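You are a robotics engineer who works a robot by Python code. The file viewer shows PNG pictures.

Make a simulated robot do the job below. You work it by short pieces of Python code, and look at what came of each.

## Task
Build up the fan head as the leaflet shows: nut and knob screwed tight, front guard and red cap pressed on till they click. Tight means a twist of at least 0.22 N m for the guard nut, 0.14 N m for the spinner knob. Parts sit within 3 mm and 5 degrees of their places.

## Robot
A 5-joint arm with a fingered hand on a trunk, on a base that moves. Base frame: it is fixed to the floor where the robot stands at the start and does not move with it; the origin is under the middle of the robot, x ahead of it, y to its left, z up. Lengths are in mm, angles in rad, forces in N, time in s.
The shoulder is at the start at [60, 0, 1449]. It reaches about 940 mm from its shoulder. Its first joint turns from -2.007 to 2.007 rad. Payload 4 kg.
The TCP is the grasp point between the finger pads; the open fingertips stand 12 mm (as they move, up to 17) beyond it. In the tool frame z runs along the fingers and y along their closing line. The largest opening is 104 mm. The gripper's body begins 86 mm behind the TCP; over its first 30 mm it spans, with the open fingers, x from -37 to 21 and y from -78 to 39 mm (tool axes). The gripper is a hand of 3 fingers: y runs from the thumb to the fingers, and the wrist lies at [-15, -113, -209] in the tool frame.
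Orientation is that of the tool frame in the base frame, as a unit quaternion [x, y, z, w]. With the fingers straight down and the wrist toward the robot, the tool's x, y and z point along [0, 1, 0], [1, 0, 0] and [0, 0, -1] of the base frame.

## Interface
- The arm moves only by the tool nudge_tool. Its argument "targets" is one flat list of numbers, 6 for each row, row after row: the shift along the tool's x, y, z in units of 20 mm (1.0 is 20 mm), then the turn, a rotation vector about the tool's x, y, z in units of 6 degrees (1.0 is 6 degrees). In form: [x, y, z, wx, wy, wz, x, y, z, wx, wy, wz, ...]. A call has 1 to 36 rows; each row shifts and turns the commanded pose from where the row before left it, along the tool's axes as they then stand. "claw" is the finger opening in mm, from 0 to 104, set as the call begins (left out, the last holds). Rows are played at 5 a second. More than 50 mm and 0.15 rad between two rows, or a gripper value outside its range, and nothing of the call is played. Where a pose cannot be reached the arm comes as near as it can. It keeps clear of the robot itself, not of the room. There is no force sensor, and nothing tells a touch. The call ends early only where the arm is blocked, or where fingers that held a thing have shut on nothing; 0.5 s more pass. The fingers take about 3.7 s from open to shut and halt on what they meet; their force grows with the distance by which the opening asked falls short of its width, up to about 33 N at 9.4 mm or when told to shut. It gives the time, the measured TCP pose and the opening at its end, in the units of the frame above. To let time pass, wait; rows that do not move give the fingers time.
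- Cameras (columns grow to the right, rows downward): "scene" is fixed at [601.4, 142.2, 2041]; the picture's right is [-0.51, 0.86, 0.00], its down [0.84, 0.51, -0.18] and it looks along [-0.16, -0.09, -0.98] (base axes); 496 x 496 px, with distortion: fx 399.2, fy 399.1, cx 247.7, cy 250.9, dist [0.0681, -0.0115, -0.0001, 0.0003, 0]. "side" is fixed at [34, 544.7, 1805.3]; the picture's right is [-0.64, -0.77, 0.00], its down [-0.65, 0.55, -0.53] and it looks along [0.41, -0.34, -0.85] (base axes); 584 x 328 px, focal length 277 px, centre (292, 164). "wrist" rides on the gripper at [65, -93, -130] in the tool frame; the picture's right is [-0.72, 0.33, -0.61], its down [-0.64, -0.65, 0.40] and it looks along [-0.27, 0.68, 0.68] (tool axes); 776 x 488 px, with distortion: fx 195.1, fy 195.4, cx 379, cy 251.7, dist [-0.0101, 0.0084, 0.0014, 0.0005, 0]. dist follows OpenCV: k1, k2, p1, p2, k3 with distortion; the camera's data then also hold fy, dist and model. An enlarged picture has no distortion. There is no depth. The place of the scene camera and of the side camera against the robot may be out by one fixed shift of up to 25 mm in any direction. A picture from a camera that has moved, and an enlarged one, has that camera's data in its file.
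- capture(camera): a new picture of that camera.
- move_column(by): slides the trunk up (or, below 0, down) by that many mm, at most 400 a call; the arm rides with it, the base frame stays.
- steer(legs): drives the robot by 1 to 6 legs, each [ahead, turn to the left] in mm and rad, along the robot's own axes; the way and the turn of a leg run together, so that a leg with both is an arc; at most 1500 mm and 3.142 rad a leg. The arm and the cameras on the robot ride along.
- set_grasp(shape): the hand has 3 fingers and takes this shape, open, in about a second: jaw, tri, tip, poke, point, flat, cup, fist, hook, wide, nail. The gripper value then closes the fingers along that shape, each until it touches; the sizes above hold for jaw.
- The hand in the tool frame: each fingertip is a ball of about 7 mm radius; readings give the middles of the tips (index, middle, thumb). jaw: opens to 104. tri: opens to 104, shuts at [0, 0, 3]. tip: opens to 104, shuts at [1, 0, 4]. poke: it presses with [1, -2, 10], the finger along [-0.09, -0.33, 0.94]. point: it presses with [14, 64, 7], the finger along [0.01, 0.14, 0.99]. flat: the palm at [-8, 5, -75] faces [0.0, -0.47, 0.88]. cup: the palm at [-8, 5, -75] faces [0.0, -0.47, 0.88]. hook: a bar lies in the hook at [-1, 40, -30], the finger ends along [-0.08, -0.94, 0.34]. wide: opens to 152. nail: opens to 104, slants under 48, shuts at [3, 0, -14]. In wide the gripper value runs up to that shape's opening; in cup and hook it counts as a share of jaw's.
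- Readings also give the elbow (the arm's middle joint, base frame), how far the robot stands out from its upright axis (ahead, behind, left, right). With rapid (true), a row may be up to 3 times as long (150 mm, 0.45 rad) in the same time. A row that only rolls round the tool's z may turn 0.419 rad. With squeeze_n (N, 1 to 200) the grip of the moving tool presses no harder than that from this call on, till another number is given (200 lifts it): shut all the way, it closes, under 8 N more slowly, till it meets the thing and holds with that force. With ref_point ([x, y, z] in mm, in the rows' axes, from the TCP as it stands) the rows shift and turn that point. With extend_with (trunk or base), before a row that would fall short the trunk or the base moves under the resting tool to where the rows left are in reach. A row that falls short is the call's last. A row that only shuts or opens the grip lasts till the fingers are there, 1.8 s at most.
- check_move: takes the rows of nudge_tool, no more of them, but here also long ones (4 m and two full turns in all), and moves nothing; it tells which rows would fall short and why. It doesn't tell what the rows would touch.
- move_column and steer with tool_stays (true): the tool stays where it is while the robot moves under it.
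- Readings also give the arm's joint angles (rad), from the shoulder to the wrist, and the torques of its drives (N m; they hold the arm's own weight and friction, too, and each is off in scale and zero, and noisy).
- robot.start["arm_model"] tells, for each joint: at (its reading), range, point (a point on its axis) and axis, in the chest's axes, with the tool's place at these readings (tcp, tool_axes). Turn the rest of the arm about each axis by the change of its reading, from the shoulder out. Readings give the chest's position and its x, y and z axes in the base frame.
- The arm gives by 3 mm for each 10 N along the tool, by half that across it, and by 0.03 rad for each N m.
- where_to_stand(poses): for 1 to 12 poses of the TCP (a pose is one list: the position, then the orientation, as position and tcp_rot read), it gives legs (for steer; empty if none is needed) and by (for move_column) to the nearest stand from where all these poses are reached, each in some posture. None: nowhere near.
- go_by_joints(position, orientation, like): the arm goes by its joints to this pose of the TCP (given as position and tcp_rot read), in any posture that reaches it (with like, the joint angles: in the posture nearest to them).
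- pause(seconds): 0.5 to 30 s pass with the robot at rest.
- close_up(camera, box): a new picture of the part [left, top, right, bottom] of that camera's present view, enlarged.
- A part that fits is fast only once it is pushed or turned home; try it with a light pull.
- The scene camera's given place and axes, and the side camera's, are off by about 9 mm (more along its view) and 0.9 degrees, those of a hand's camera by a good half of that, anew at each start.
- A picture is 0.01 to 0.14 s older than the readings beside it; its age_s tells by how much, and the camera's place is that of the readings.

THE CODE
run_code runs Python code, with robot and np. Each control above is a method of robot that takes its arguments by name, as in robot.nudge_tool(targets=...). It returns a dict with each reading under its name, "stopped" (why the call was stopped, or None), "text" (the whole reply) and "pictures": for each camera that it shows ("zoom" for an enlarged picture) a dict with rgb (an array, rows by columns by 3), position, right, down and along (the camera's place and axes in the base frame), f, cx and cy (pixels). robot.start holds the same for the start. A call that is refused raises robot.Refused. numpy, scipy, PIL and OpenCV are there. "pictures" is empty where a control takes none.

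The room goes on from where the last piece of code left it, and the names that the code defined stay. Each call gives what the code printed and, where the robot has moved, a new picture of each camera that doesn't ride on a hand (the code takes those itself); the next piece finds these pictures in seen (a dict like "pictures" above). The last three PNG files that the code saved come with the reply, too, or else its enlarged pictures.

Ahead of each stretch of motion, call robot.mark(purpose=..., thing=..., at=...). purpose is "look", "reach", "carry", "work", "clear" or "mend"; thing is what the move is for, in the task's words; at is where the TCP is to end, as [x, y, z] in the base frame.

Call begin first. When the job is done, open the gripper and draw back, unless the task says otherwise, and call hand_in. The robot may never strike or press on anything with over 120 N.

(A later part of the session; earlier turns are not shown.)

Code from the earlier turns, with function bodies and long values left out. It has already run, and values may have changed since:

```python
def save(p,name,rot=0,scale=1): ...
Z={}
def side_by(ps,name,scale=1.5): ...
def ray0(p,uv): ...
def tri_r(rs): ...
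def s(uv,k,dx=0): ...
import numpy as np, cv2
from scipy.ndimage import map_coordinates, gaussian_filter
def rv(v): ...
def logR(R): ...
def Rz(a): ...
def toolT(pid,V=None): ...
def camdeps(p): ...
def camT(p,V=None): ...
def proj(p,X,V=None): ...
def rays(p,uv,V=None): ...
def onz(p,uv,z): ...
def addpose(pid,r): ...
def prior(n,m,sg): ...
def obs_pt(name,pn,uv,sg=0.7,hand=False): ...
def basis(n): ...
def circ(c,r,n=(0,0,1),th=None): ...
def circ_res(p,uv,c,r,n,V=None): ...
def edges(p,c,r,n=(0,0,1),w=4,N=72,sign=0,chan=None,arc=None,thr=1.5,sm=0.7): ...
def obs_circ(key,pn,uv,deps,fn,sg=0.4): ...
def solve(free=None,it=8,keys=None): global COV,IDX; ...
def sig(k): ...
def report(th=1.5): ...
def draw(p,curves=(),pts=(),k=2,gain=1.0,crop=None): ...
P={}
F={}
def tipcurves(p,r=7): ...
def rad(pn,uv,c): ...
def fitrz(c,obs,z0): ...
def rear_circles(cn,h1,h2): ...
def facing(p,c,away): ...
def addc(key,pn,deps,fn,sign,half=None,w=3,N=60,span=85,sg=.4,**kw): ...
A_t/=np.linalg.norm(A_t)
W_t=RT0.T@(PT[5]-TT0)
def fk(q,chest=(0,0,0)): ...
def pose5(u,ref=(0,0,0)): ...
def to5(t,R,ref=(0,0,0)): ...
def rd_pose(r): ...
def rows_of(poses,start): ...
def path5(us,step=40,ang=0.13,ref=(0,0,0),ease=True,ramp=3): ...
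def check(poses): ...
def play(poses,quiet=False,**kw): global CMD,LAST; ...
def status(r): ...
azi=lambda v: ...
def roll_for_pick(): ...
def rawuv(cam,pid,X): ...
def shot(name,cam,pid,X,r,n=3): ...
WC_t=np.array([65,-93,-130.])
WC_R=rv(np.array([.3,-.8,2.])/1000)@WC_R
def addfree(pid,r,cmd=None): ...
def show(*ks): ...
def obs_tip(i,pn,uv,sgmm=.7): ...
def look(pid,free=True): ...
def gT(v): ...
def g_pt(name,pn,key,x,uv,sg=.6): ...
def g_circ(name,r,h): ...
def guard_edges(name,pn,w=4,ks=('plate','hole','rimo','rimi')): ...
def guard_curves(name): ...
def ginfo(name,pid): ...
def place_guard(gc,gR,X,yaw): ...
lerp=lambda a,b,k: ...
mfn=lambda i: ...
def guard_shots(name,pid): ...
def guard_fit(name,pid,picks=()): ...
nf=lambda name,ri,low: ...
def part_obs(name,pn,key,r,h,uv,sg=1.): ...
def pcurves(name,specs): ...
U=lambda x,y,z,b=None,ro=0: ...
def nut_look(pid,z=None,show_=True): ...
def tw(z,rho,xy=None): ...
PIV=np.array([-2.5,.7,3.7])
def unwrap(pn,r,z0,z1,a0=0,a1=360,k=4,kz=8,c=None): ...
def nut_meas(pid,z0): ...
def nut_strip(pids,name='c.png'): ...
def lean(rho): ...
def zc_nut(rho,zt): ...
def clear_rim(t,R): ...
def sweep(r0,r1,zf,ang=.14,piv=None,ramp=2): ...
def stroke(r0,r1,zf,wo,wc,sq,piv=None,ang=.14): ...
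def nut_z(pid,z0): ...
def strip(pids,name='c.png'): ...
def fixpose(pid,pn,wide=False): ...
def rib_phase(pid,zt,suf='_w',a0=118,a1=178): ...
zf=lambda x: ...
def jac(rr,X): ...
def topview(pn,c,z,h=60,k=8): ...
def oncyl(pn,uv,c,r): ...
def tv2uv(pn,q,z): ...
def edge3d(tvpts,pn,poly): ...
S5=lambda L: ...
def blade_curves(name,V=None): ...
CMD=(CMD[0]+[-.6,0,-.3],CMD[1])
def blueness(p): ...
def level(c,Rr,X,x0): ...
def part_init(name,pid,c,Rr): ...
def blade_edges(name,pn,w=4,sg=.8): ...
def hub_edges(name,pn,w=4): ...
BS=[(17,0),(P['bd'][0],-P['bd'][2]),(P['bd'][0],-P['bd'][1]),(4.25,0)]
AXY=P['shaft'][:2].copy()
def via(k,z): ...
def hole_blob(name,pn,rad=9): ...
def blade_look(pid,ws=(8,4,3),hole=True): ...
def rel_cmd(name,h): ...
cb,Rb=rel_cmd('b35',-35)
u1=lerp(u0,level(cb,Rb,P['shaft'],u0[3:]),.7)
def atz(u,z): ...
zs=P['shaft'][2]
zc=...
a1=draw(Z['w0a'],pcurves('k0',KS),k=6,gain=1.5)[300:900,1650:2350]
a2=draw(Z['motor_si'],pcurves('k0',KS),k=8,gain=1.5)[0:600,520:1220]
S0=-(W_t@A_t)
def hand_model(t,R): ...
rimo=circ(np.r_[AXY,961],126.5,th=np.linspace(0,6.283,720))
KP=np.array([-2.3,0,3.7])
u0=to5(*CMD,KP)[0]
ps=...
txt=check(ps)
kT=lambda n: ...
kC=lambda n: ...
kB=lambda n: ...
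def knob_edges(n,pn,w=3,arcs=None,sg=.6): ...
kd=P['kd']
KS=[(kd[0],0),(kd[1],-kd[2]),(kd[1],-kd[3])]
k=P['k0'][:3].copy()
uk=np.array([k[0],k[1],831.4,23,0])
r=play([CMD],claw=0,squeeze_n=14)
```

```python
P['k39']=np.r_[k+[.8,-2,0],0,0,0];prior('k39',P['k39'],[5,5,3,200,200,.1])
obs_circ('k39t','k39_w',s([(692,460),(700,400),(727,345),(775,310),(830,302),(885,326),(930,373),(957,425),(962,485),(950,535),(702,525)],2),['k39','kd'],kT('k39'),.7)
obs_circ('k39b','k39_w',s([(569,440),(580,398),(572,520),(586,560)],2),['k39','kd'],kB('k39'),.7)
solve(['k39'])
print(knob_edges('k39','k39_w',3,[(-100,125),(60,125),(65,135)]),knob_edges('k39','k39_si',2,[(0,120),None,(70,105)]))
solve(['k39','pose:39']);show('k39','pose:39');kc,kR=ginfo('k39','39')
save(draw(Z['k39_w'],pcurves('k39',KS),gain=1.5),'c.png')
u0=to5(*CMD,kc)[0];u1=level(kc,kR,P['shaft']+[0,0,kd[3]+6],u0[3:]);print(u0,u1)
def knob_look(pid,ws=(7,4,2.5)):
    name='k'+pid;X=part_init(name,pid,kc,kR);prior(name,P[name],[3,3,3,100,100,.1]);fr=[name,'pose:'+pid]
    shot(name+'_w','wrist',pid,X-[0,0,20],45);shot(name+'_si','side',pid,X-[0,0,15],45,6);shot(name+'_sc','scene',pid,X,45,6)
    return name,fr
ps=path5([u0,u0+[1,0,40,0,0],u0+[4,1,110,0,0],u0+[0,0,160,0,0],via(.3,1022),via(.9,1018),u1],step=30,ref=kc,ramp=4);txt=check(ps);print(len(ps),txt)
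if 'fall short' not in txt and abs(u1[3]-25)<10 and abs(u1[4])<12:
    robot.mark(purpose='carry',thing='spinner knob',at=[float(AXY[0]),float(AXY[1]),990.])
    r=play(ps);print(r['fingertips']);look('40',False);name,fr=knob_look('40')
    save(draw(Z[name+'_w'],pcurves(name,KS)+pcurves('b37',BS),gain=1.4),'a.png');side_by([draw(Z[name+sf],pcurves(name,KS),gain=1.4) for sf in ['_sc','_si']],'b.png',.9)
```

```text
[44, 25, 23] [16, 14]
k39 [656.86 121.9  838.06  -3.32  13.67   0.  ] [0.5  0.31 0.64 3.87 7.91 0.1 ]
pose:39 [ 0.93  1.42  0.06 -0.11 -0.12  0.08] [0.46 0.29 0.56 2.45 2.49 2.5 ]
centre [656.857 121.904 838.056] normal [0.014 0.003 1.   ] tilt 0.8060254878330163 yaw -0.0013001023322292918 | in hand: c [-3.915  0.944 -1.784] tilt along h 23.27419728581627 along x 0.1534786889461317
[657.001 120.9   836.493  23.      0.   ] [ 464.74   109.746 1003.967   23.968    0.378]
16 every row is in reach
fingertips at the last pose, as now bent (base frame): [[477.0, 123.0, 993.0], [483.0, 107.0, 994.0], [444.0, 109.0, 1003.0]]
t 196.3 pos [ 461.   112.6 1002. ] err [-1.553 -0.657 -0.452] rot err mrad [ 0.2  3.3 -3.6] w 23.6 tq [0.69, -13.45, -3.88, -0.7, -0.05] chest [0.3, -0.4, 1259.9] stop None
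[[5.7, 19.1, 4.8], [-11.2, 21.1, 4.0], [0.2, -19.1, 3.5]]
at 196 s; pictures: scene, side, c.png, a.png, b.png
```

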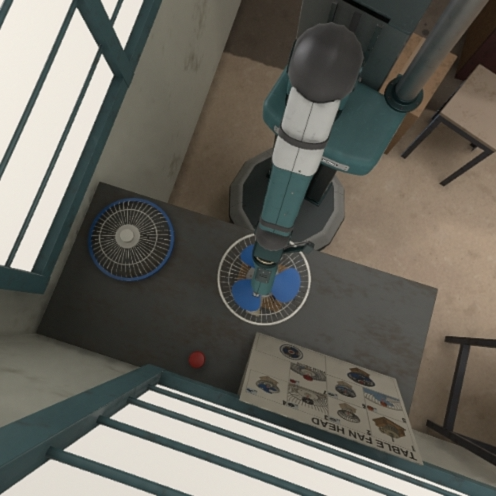

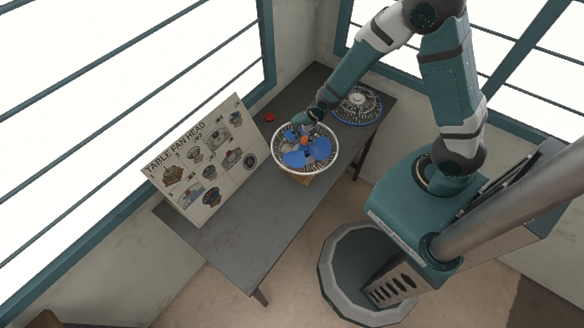

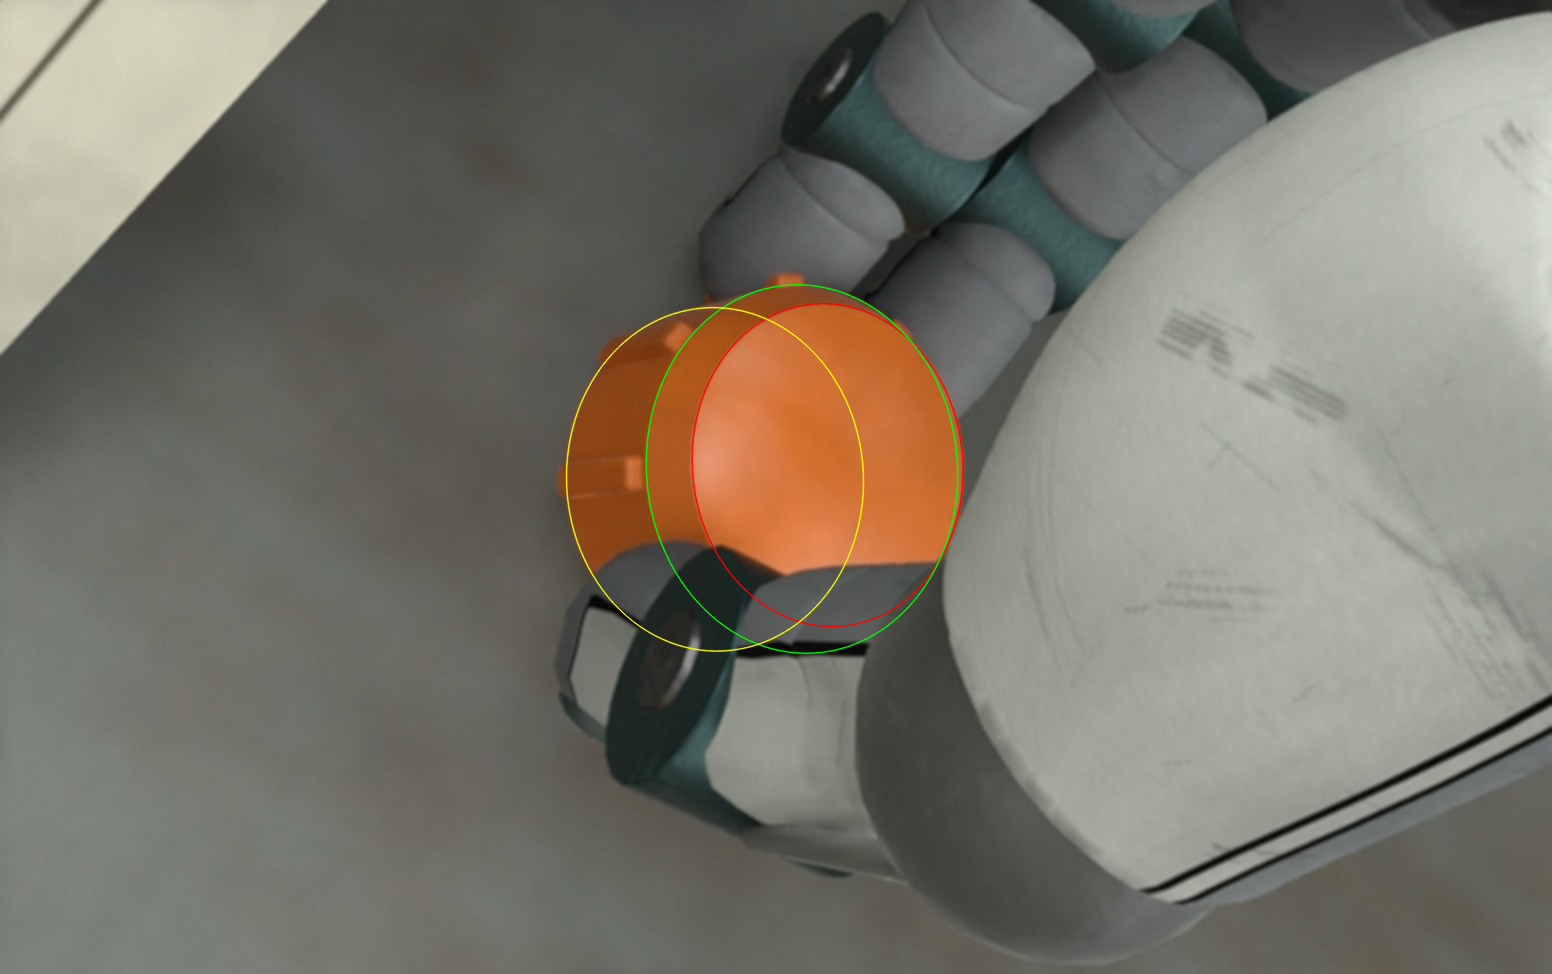

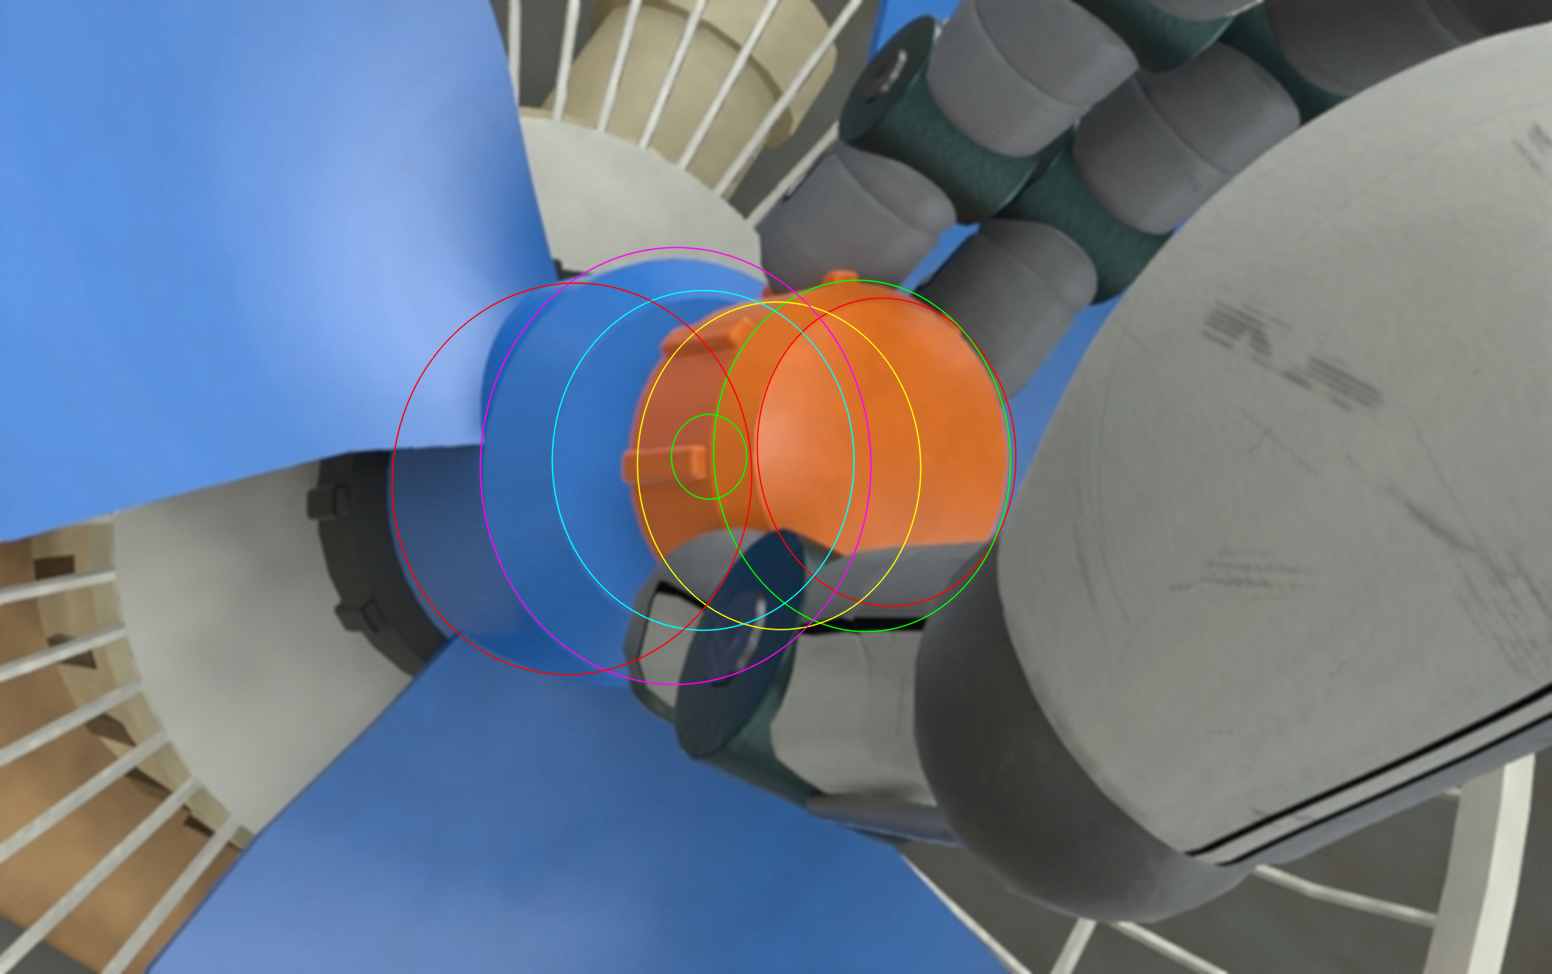

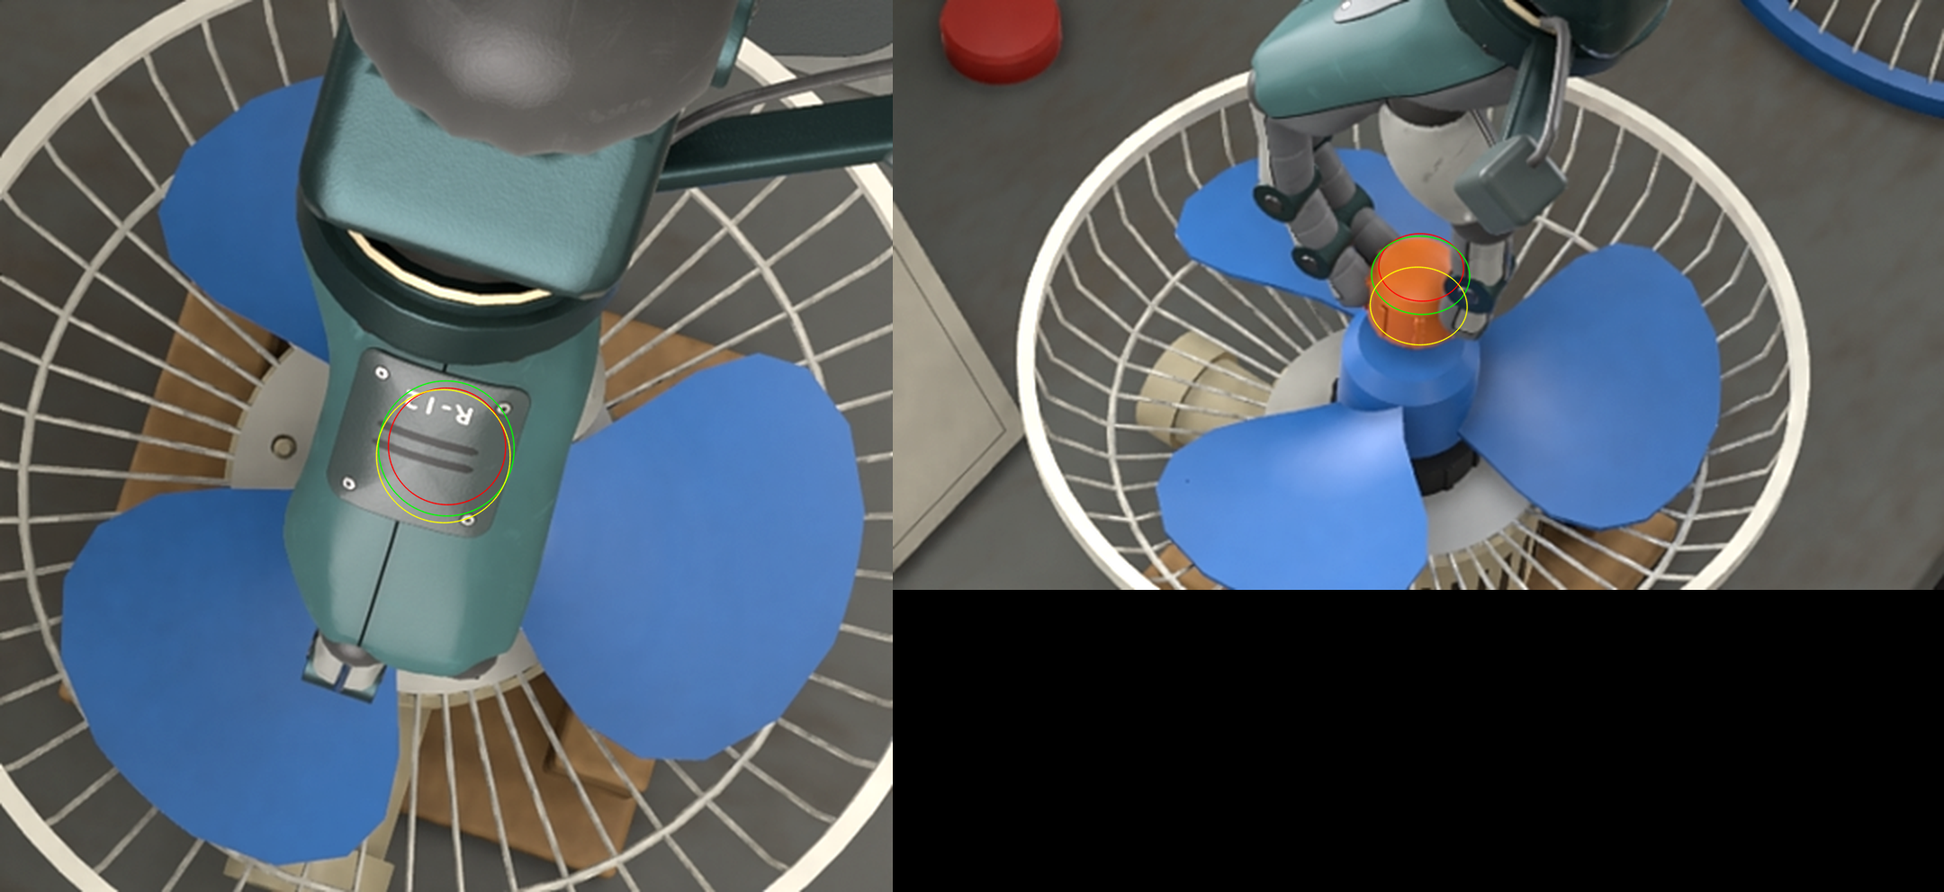

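```python
def auto_screws(pn):
    p=Z[pn];g=gaussian_filter(p['rgb'].astype(float).mean(2),2.2);t,R=toolT(p['pid'])
    for h in ['hs1','hs2']:
        q=np.round(proj(p,t+R@P[h])).astype(int)
        if q.min()<12 or q[0]>g.shape[1]-12 or q[1]>g.shape[0]-12: continue
        w=g[q[1]-6:q[1]+7,q[0]-6:q[0]+7];w=np.clip(w-(w.max()+np.median(w))/2,0,None);yy,xx=np.mgrid[-6:7,-6:7]
        uv=q+np.array([(w*xx).sum(),(w*yy).sum()])/w.sum()
        if w.max()>4: obs_pt(h,pn,uv,.8,True)
def knob_fit(pid,arcs_w,arcs_s,ws=(6,3,2.5)):
    name='k'+pid;bn='bk'+pid;fr=[name,'pose:'+pid,bn]
    P[bn]=P[LASTB[0]].copy();prior(bn,np.r_[AXY,P[bn][2],0,0,P[bn][5]],[.25,.25,.3,5,5,100]);LASTB[0]=bn
    auto_screws(name+'_sc')
    for w_ in ws:
        nb=[blade_edges(bn,name+sf,w_*(2 if sf=='_w' else 1),1.5 if sf=='_w' else .6) for sf in ['_sc','_si','_w']];solve([bn,'pose:'+pid])
        hub_edges(bn,name+'_w',w_);F.pop(f'circ:{bn}hole:{name}_w',0);solve([bn,'pose:'+pid])
    part_init(name,pid,kc,kR)
    for w_ in ws:
        nk=knob_edges(name,name+'_w',w_,arcs_w),knob_edges(name,name+'_si',w_*.6,arcs_s);c=solve(fr)
    print(nb,nk,c);show(*fr);c_,R_=ginfo(name,pid);t,R=gT(P[name]);print('bottom - shaft top',t-P['kd'][3]*R[:,2]-P['shaft'],'moved',c_-kc)
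    save(draw(Z[name+'_w'],pcurves(name,KS)+pcurves(bn,BS[:3]),gain=1.4),'a.png');save(draw(Z[name+'_si'],pcurves(name,KS),gain=1.4,k=6)[500:1400,1300:2200],'b.png')
    return c_,R_
LASTB=['b37'];AW=[(-100,125),(60,125),(65,135)];AS=[(-70,150),(60,150),(60,150)]
kc,kR=knob_fit('40',AW,AS)
```

```text
[80, 74, 0] ([40, 22, 24], [42, 24, 30]) 51.00050224894265
k40 [ 463.62  109.58 1002.36   40.05    9.68   46.9 ] [0.18 0.14 0.3  3.27 6.98 0.1 ]
pose:40 [ 0.9   0.49 -0.97  1.61 -3.23  0.33] [0.1  0.1  0.26 1.2  1.09 2.47]
bk40 [464.73 109.71 965.97   6.17   7.14 672.45] [0.07 0.08 0.17 2.19 2.26 1.01]
centre [ 463.621  109.583 1002.358] normal [ 0.01  -0.04   0.999] tilt 2.360556073233364 yaw 2.6959218875634074 | in hand: c [-3.805  0.56  -1.509] tilt along h 23.297456594668777 along x -2.106544546356455
bottom - shaft top [-1.309  0.628  4.408] moved [ 0.11  -0.385  0.275]
at 196 s; pictures: a.png, b.png
```

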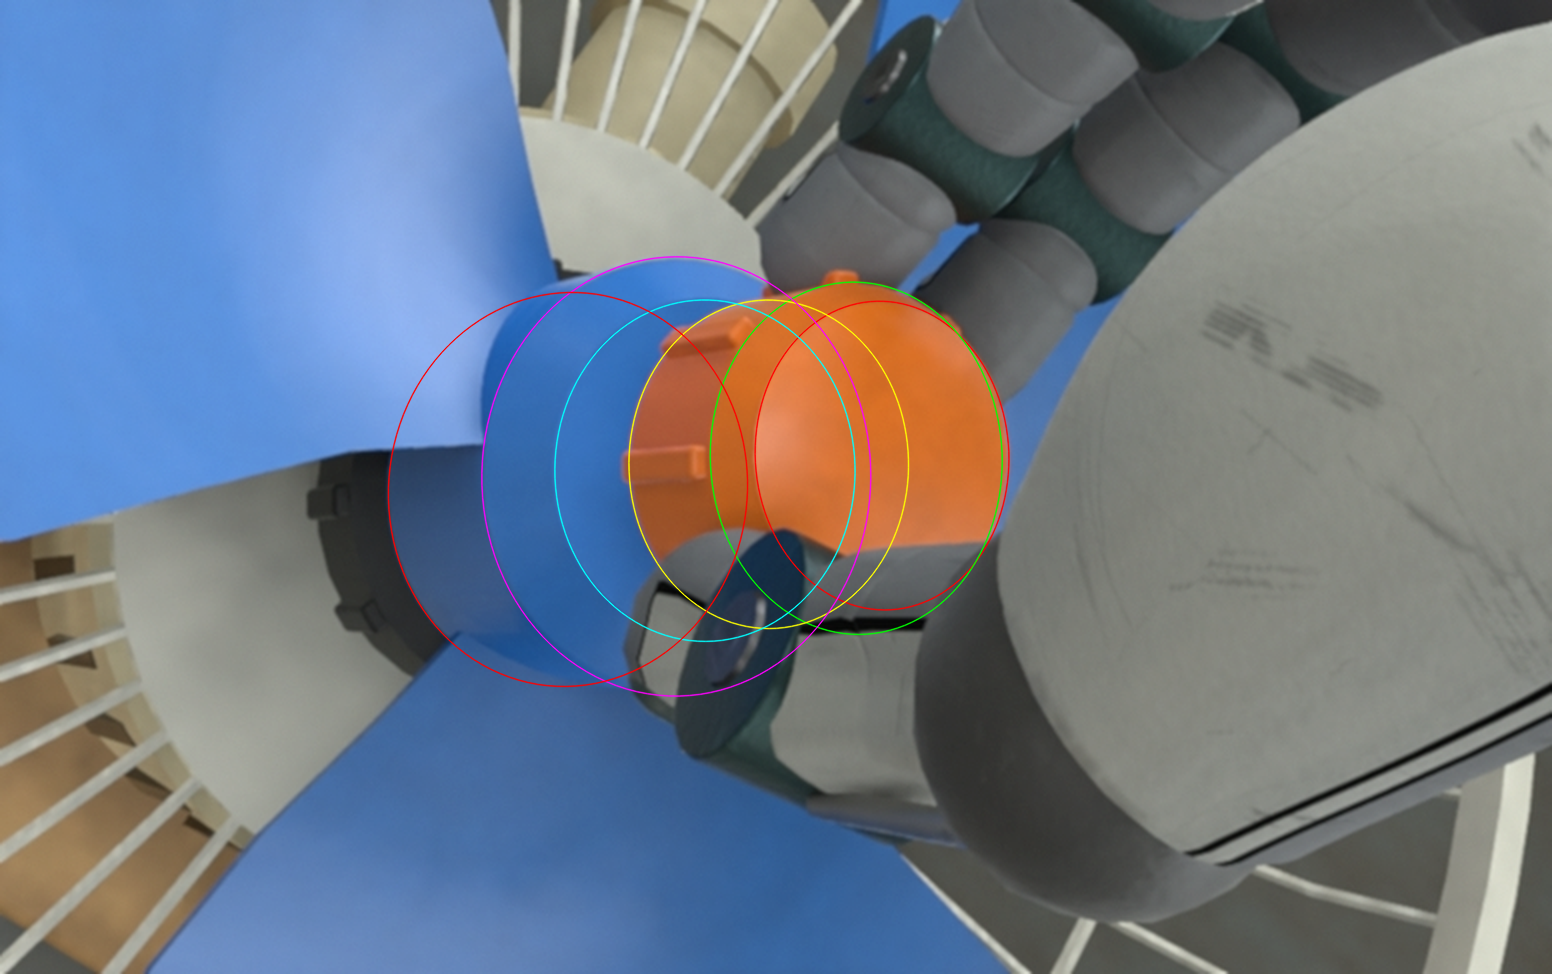

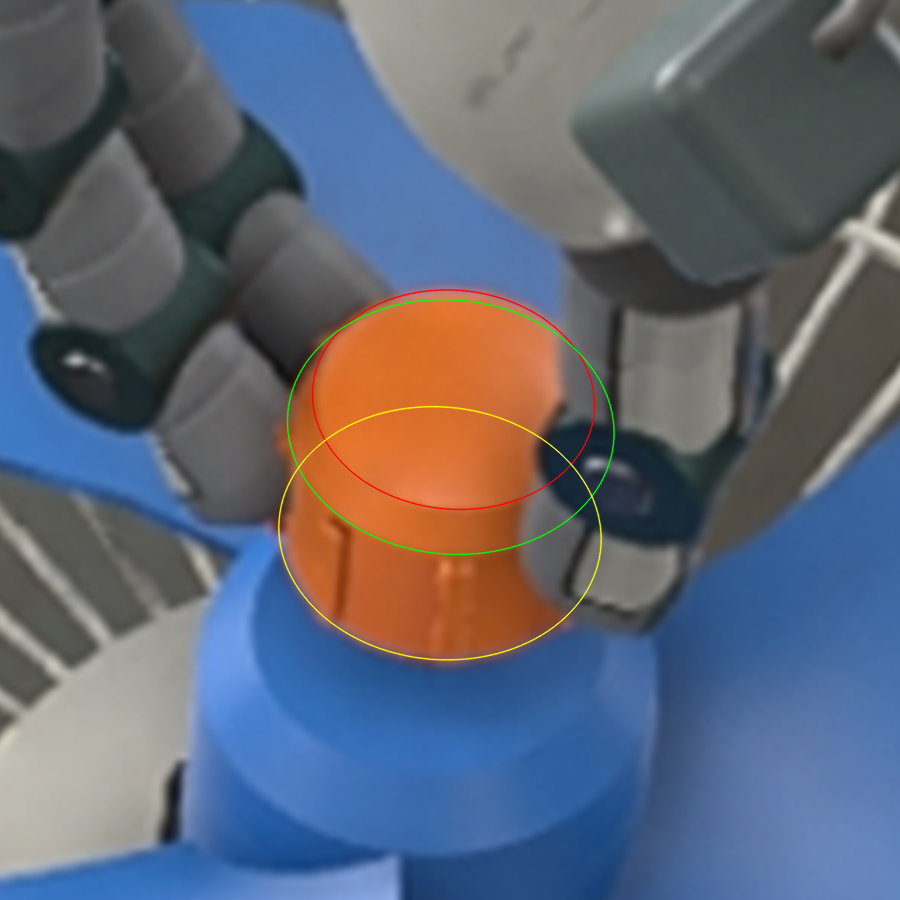

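```python
cb,Rb=rel_cmd('k40',-kd[3]);u0=to5(*CMD,cb)[0];u1=level(cb,Rb,P['shaft']+[-.2,0,0],u0[3:]);print(u0,u1)
r=play([pose5(atz(lerp(u0,u1,a),zs+d),cb) for a,d in [(.4,3.8),(.85,3),(1,2),(1,.8),(1,-.6),(1,-2.2),(1,-3.8)]]);print(r['fingertips']);look('41',False);knob_look('41');kc,kR=knob_fit('41',AW,AS)
```

```text
[463.43  110.374 982.624  23.968   0.378] [464.54  109.746 978.216  24.076  -5.417]
t 198.0 pos [462.9 113.5 994.4] err [-0.207  0.206  0.297] rot err mrad [ 1.3  0.5 -3.6] w 23.6 tq [0.83, -12.75, -4.24, -0.59, -0.05] chest [0.2, -0.5, 1259.9] stop None
[[5.7, 19.1, 4.8], [-11.2, 21.1, 4.0], [0.2, -19.1, 3.5]]
[80, 73, 0] ([43, 21, 25], [46, 27, 30]) 42.48424162426744
k41 [464.38 110.23 994.19  -5.14  -4.7  147.41] [0.19 0.14 0.32 3.22 6.99 0.1 ]
pose:41 [-0.58 -0.01 -1.67  0.22 -0.31 -0.4 ] [0.11 0.11 0.26 1.26 1.18 2.47]
bk41 [464.76 109.7  965.77   5.03   7.1  672.7 ] [0.07 0.07 0.16 2.18 2.27 0.99]
centre [464.381 110.233 994.188] normal [-0.005  0.005  1.   ] tilt 0.399237552956358 yaw 8.44648327777997 | in hand: c [-3.799  0.58  -1.486] tilt along h 23.146719211434103 along x -1.7559128109714108
bottom - shaft top [-0.266  0.386 -3.778] moved [0.006 0.02  0.023]
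at 198 s; pictures: scene, side, a.png, b.png
```

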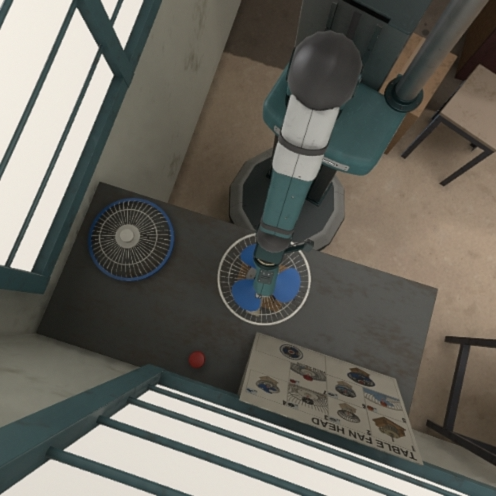

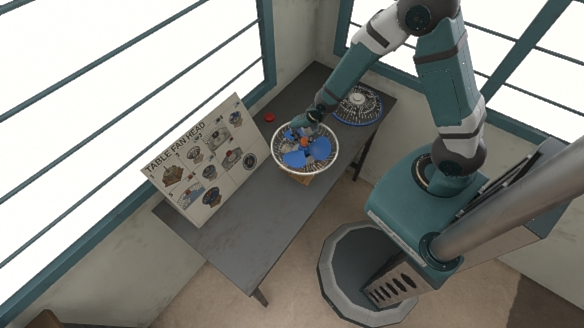

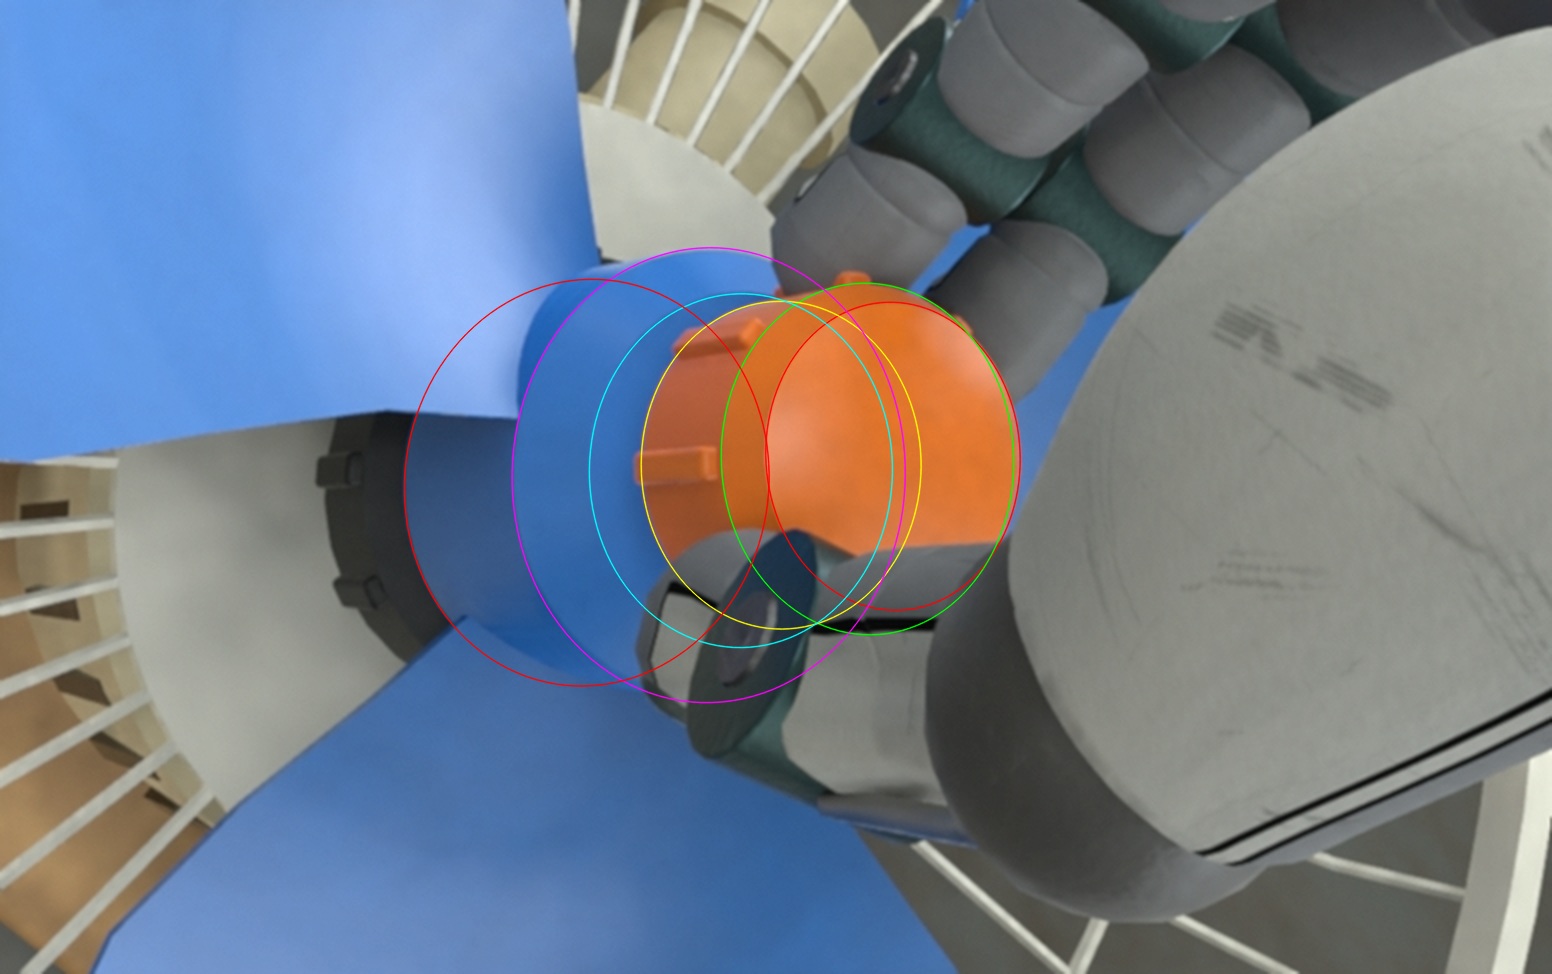

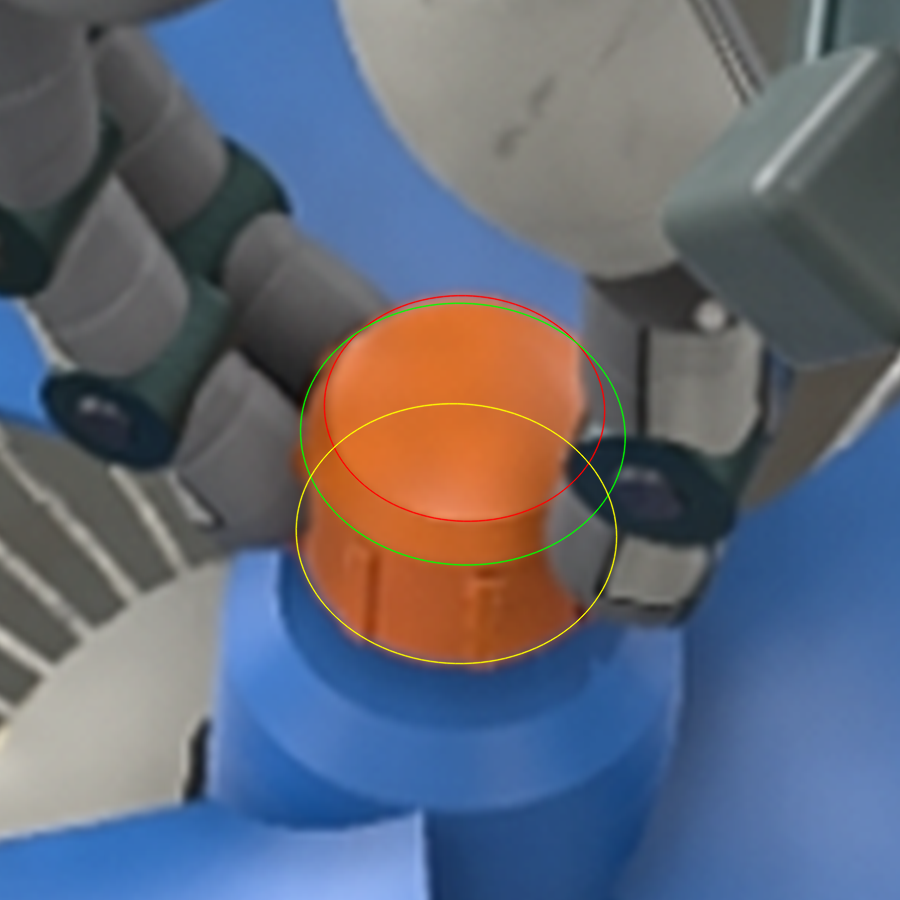

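```python
u1[:2]+=[.15,-.25]
r=play([pose5(atz(u1,zs+d),cb) for d in (-5,-6.6,-8.2,-9.6)]);print(r['fingertips']);look('42',False);knob_look('42');kc,kR=knob_fit('42',AW,AS)
```

```text
t 199.3 pos [460.5 113.9 988.8] err [-2.759  0.855  0.497] rot err mrad [ 2.6  2.3 -1.5] w 24.4 tq [-0.27, -12.28, -3.19, -0.34, 0.01] chest [0.1, -0.6, 1260.0] stop None
[[5.5, 18.2, 4.0], [-9.9, 19.6, 3.2], [0.4, -18.5, 3.6]]
[80, 75, 0] ([37, 21, 25], [46, 23, 30]) 51.42156129225864
k42 [464.88 109.76 990.45  -0.87   7.82 149.22] [0.2  0.15 0.34 3.21 6.85 0.1 ]
pose:42 [ 2.2  -0.32 -0.67 -0.4  -2.79 -0.34] [0.11 0.11 0.27 1.29 1.23 2.47]
bk42 [464.71 109.68 965.63   5.15   6.96 672.59] [0.07 0.07 0.17 2.19 2.31 0.99]
centre [464.877 109.763 990.447] normal [0.008 0.001 1.   ] tilt 0.4508092617205872 yaw 8.549991711825067 | in hand: c [-4.394  0.317 -2.29 ] tilt along h 23.731431965139215 along x -2.196897717542615
bottom - shaft top [-0.017 -0.    -7.519] moved [-0.595 -0.263 -0.804]
at 199 s; pictures: scene, side, a.png, b.png
```

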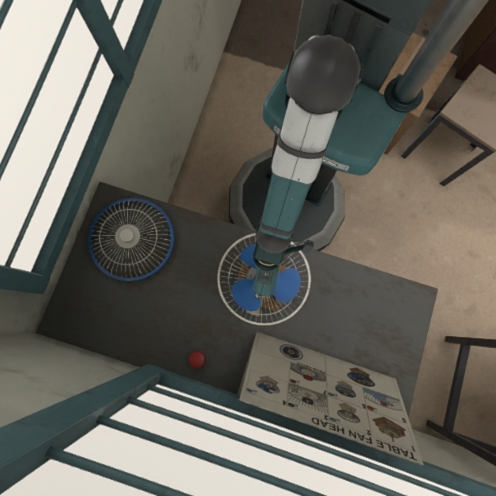

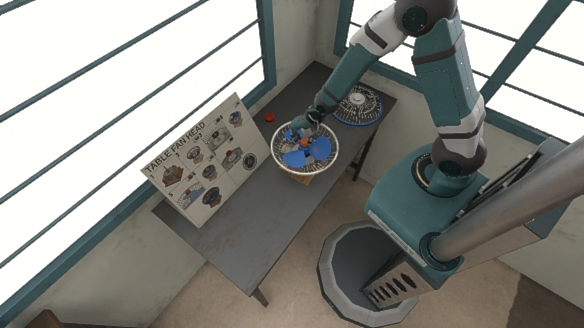

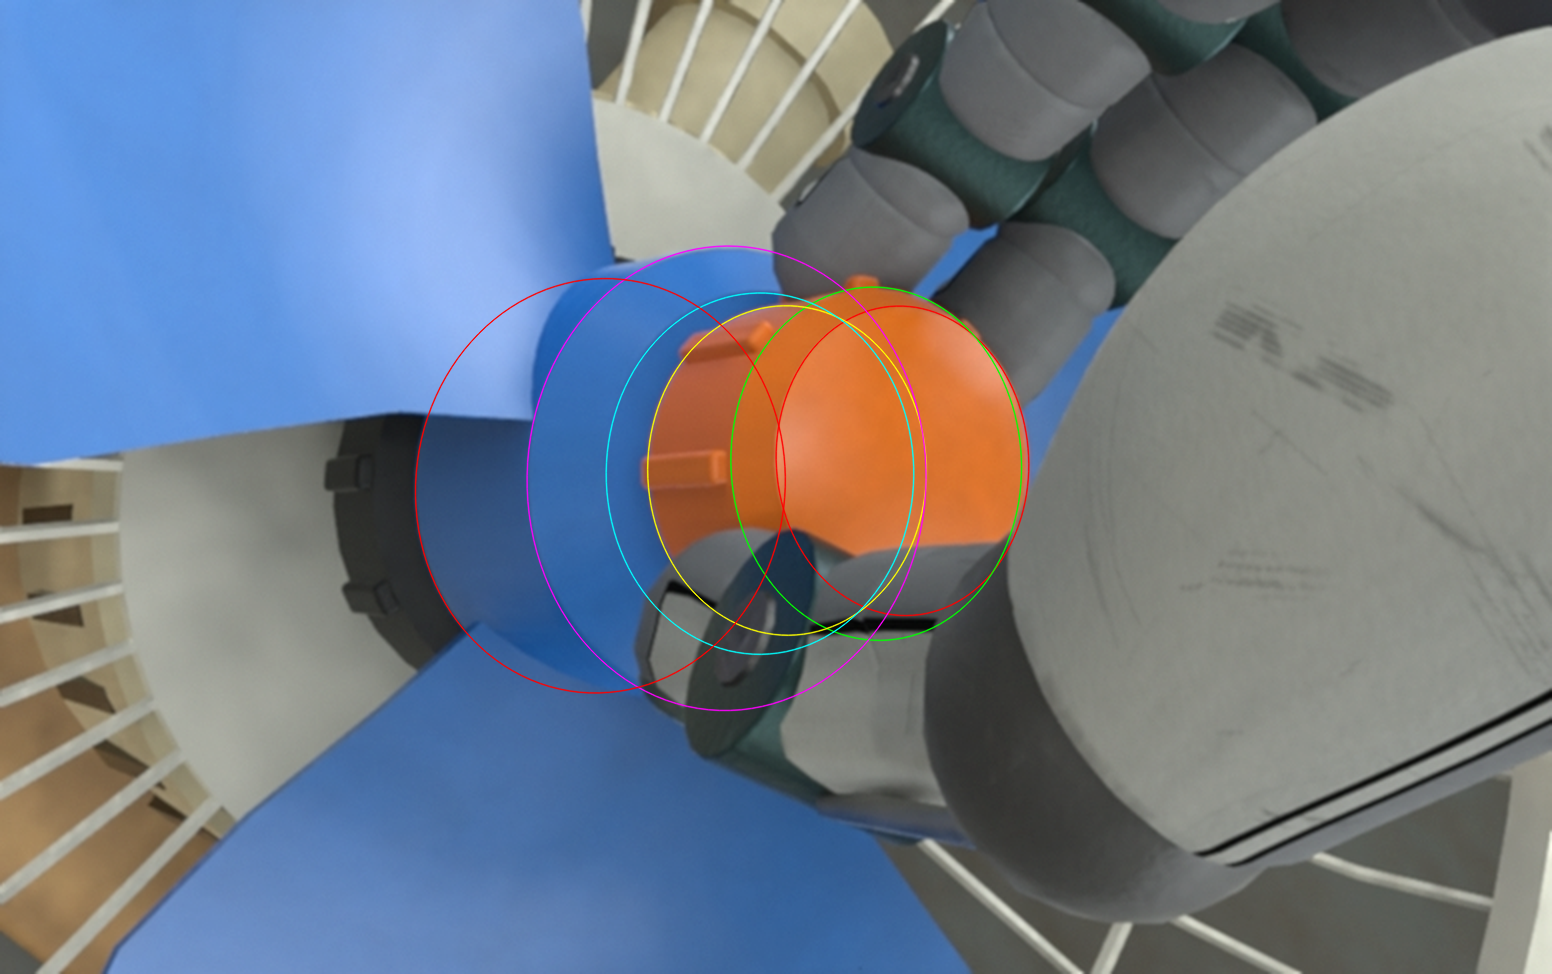

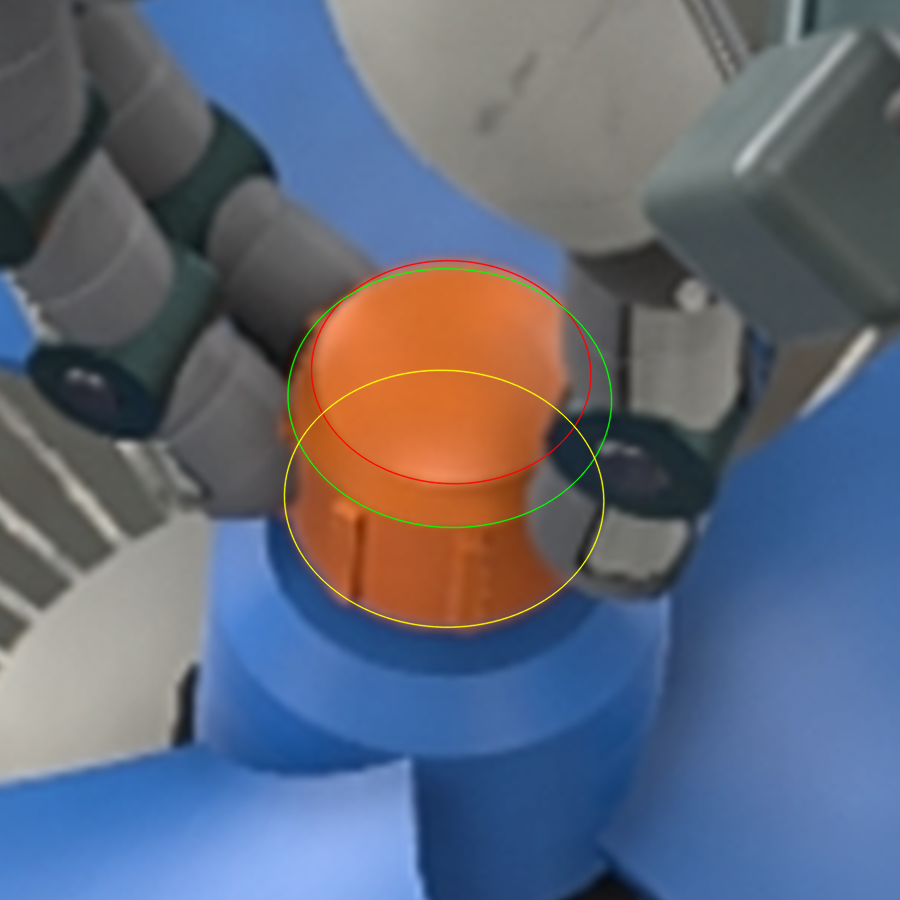

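```python
KP=np.array([-2.8,.3,3.7])
def zc_k(rho,zt): return max(zt-10.5,975.3+8.5*abs(np.sin(lean(rho))))
for a,b_ in [(-60,60),(-56,54),(-52,50)]:
    ps=sweep(-5,a,lambda x:zc_k(x,990.4),.3,KP)+[pose5(tw(zc_k(x,990.4),x),KP) for x in np.linspace(a,b_,22)[1:]]
    print(a,b_,len(ps),check(ps))
```

```text
-60 60 27 would fall short: row 6, 26, 27 (row 6: joint 3 at its end (1 is at the shoulder); short by 1.0 mm and 0.105 rad; the last pose is in reach with the trunk moved by 50.0 mm; with extend_with the robot looks for a place from which the rows are in reach)
fingertips at the last pose, as now bent (base frame): [[481.0, 105.0, 987.0], [476.0, 94.0, 975.0], [449.0, 121.0, 983.0]]
-56 54 26 would fall short: row 26 (row 26: joint 3 at its end (1 is at the shoulder); short by 3.0 mm and 0.052 rad; the last pose is in reach with the trunk moved by 50.0 mm; with extend_with the robot looks for a place from which the rows are in reach)
fingertips at the last pose, as now bent (base frame): [[482.0, 107.0, 985.0], [477.0, 94.0, 975.0], [448.0, 121.0, 982.0]]
-52 50 26 every row is in reach
fingertips at the last pose, as now bent (base frame): [[483.0, 108.0, 984.0], [478.0, 94.0, 975.0], [448.0, 120.0, 981.0]]
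at 199 s; pictures: scene, side
```

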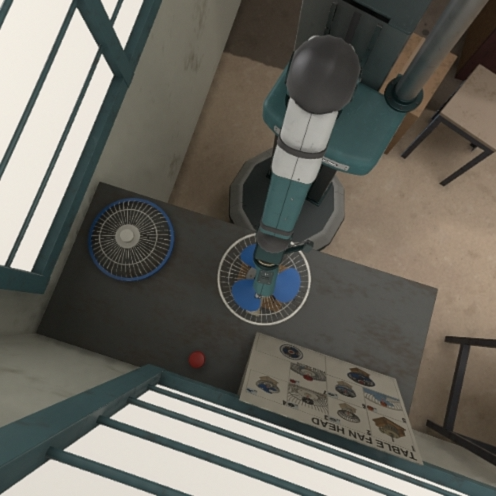

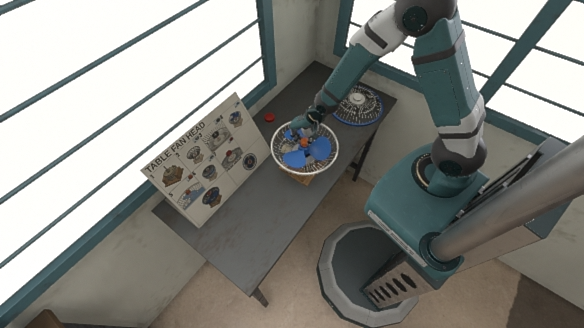

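```python
robot.mark(purpose='work',thing='spinner knob',at=[float(AXY[0]),float(AXY[1]),984.])
play([CMD],claw=42)
r=robot.move_column(by=50,tool_stays=True);LAST=r;status(r);look('43',False);knob_look('43');knob_fit('43',AW,AS)
tt,Rt=toolT('43');tf,Rf=fk(r['joint angles'],r['chest position']);print('true-cmd',tt-CMD[0],1000*logR(Rt@CMD[1].T),'fk',tf-CMD[0],1000*logR(Rf@CMD[1].T))
```

```text
t 200.4 pos [461.8 113.  986.5] err [-1.459 -0.045 -1.803] rot err mrad [-0.7  4.6 -1.3] w 42.2 tq [0.33, -13.27, -3.57, -0.65, -0.02] chest [0.3, -0.4, 1259.9] stop None
t 201.9 pos [463.3 113.1 986.3] err [ 0.041  0.055 -2.003] rot err mrad [-1.   4.5 -4.1] w 42.5 tq [0.31, -14.72, -2.93, -0.63, 0.0] chest [0.1, -0.1, 1306.8] stop None
[80, 73, 0] ([40, 17, 25], [42, 25, 30]) 40.26402345738893
k43 [464.95 109.68 990.23  -0.43   5.47 146.97] [0.19 0.14 0.32 3.32 7.05 0.1 ]
pose:43 [-0.43 -0.24 -0.07  1.36 -4.25 -0.02] [0.11 0.11 0.26 1.3  1.23 2.47]
bk43 [464.75 109.65 965.63   5.37   6.26 672.65] [0.07 0.07 0.16 2.17 2.3  0.99]
centre [464.95  109.683 990.235] normal [0.005 0.    1.   ] tilt 0.3144366980687372 yaw 8.420982548474445 | in hand: c [-3.826  0.05  -3.978] tilt along h 23.539664130089825 along x -2.258754070238255
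bottom - shaft top [ 0.102 -0.071 -7.732] moved [ 0.568 -0.267 -1.689]
true-cmd [-0.387 -0.186 -2.076] [ 0.379  0.264 -4.131] fk [-0.507 -0.753 -2.031] [ 0.237  1.669 -2.634]
at 202 s; pictures: scene, side, a.png, b.png
```

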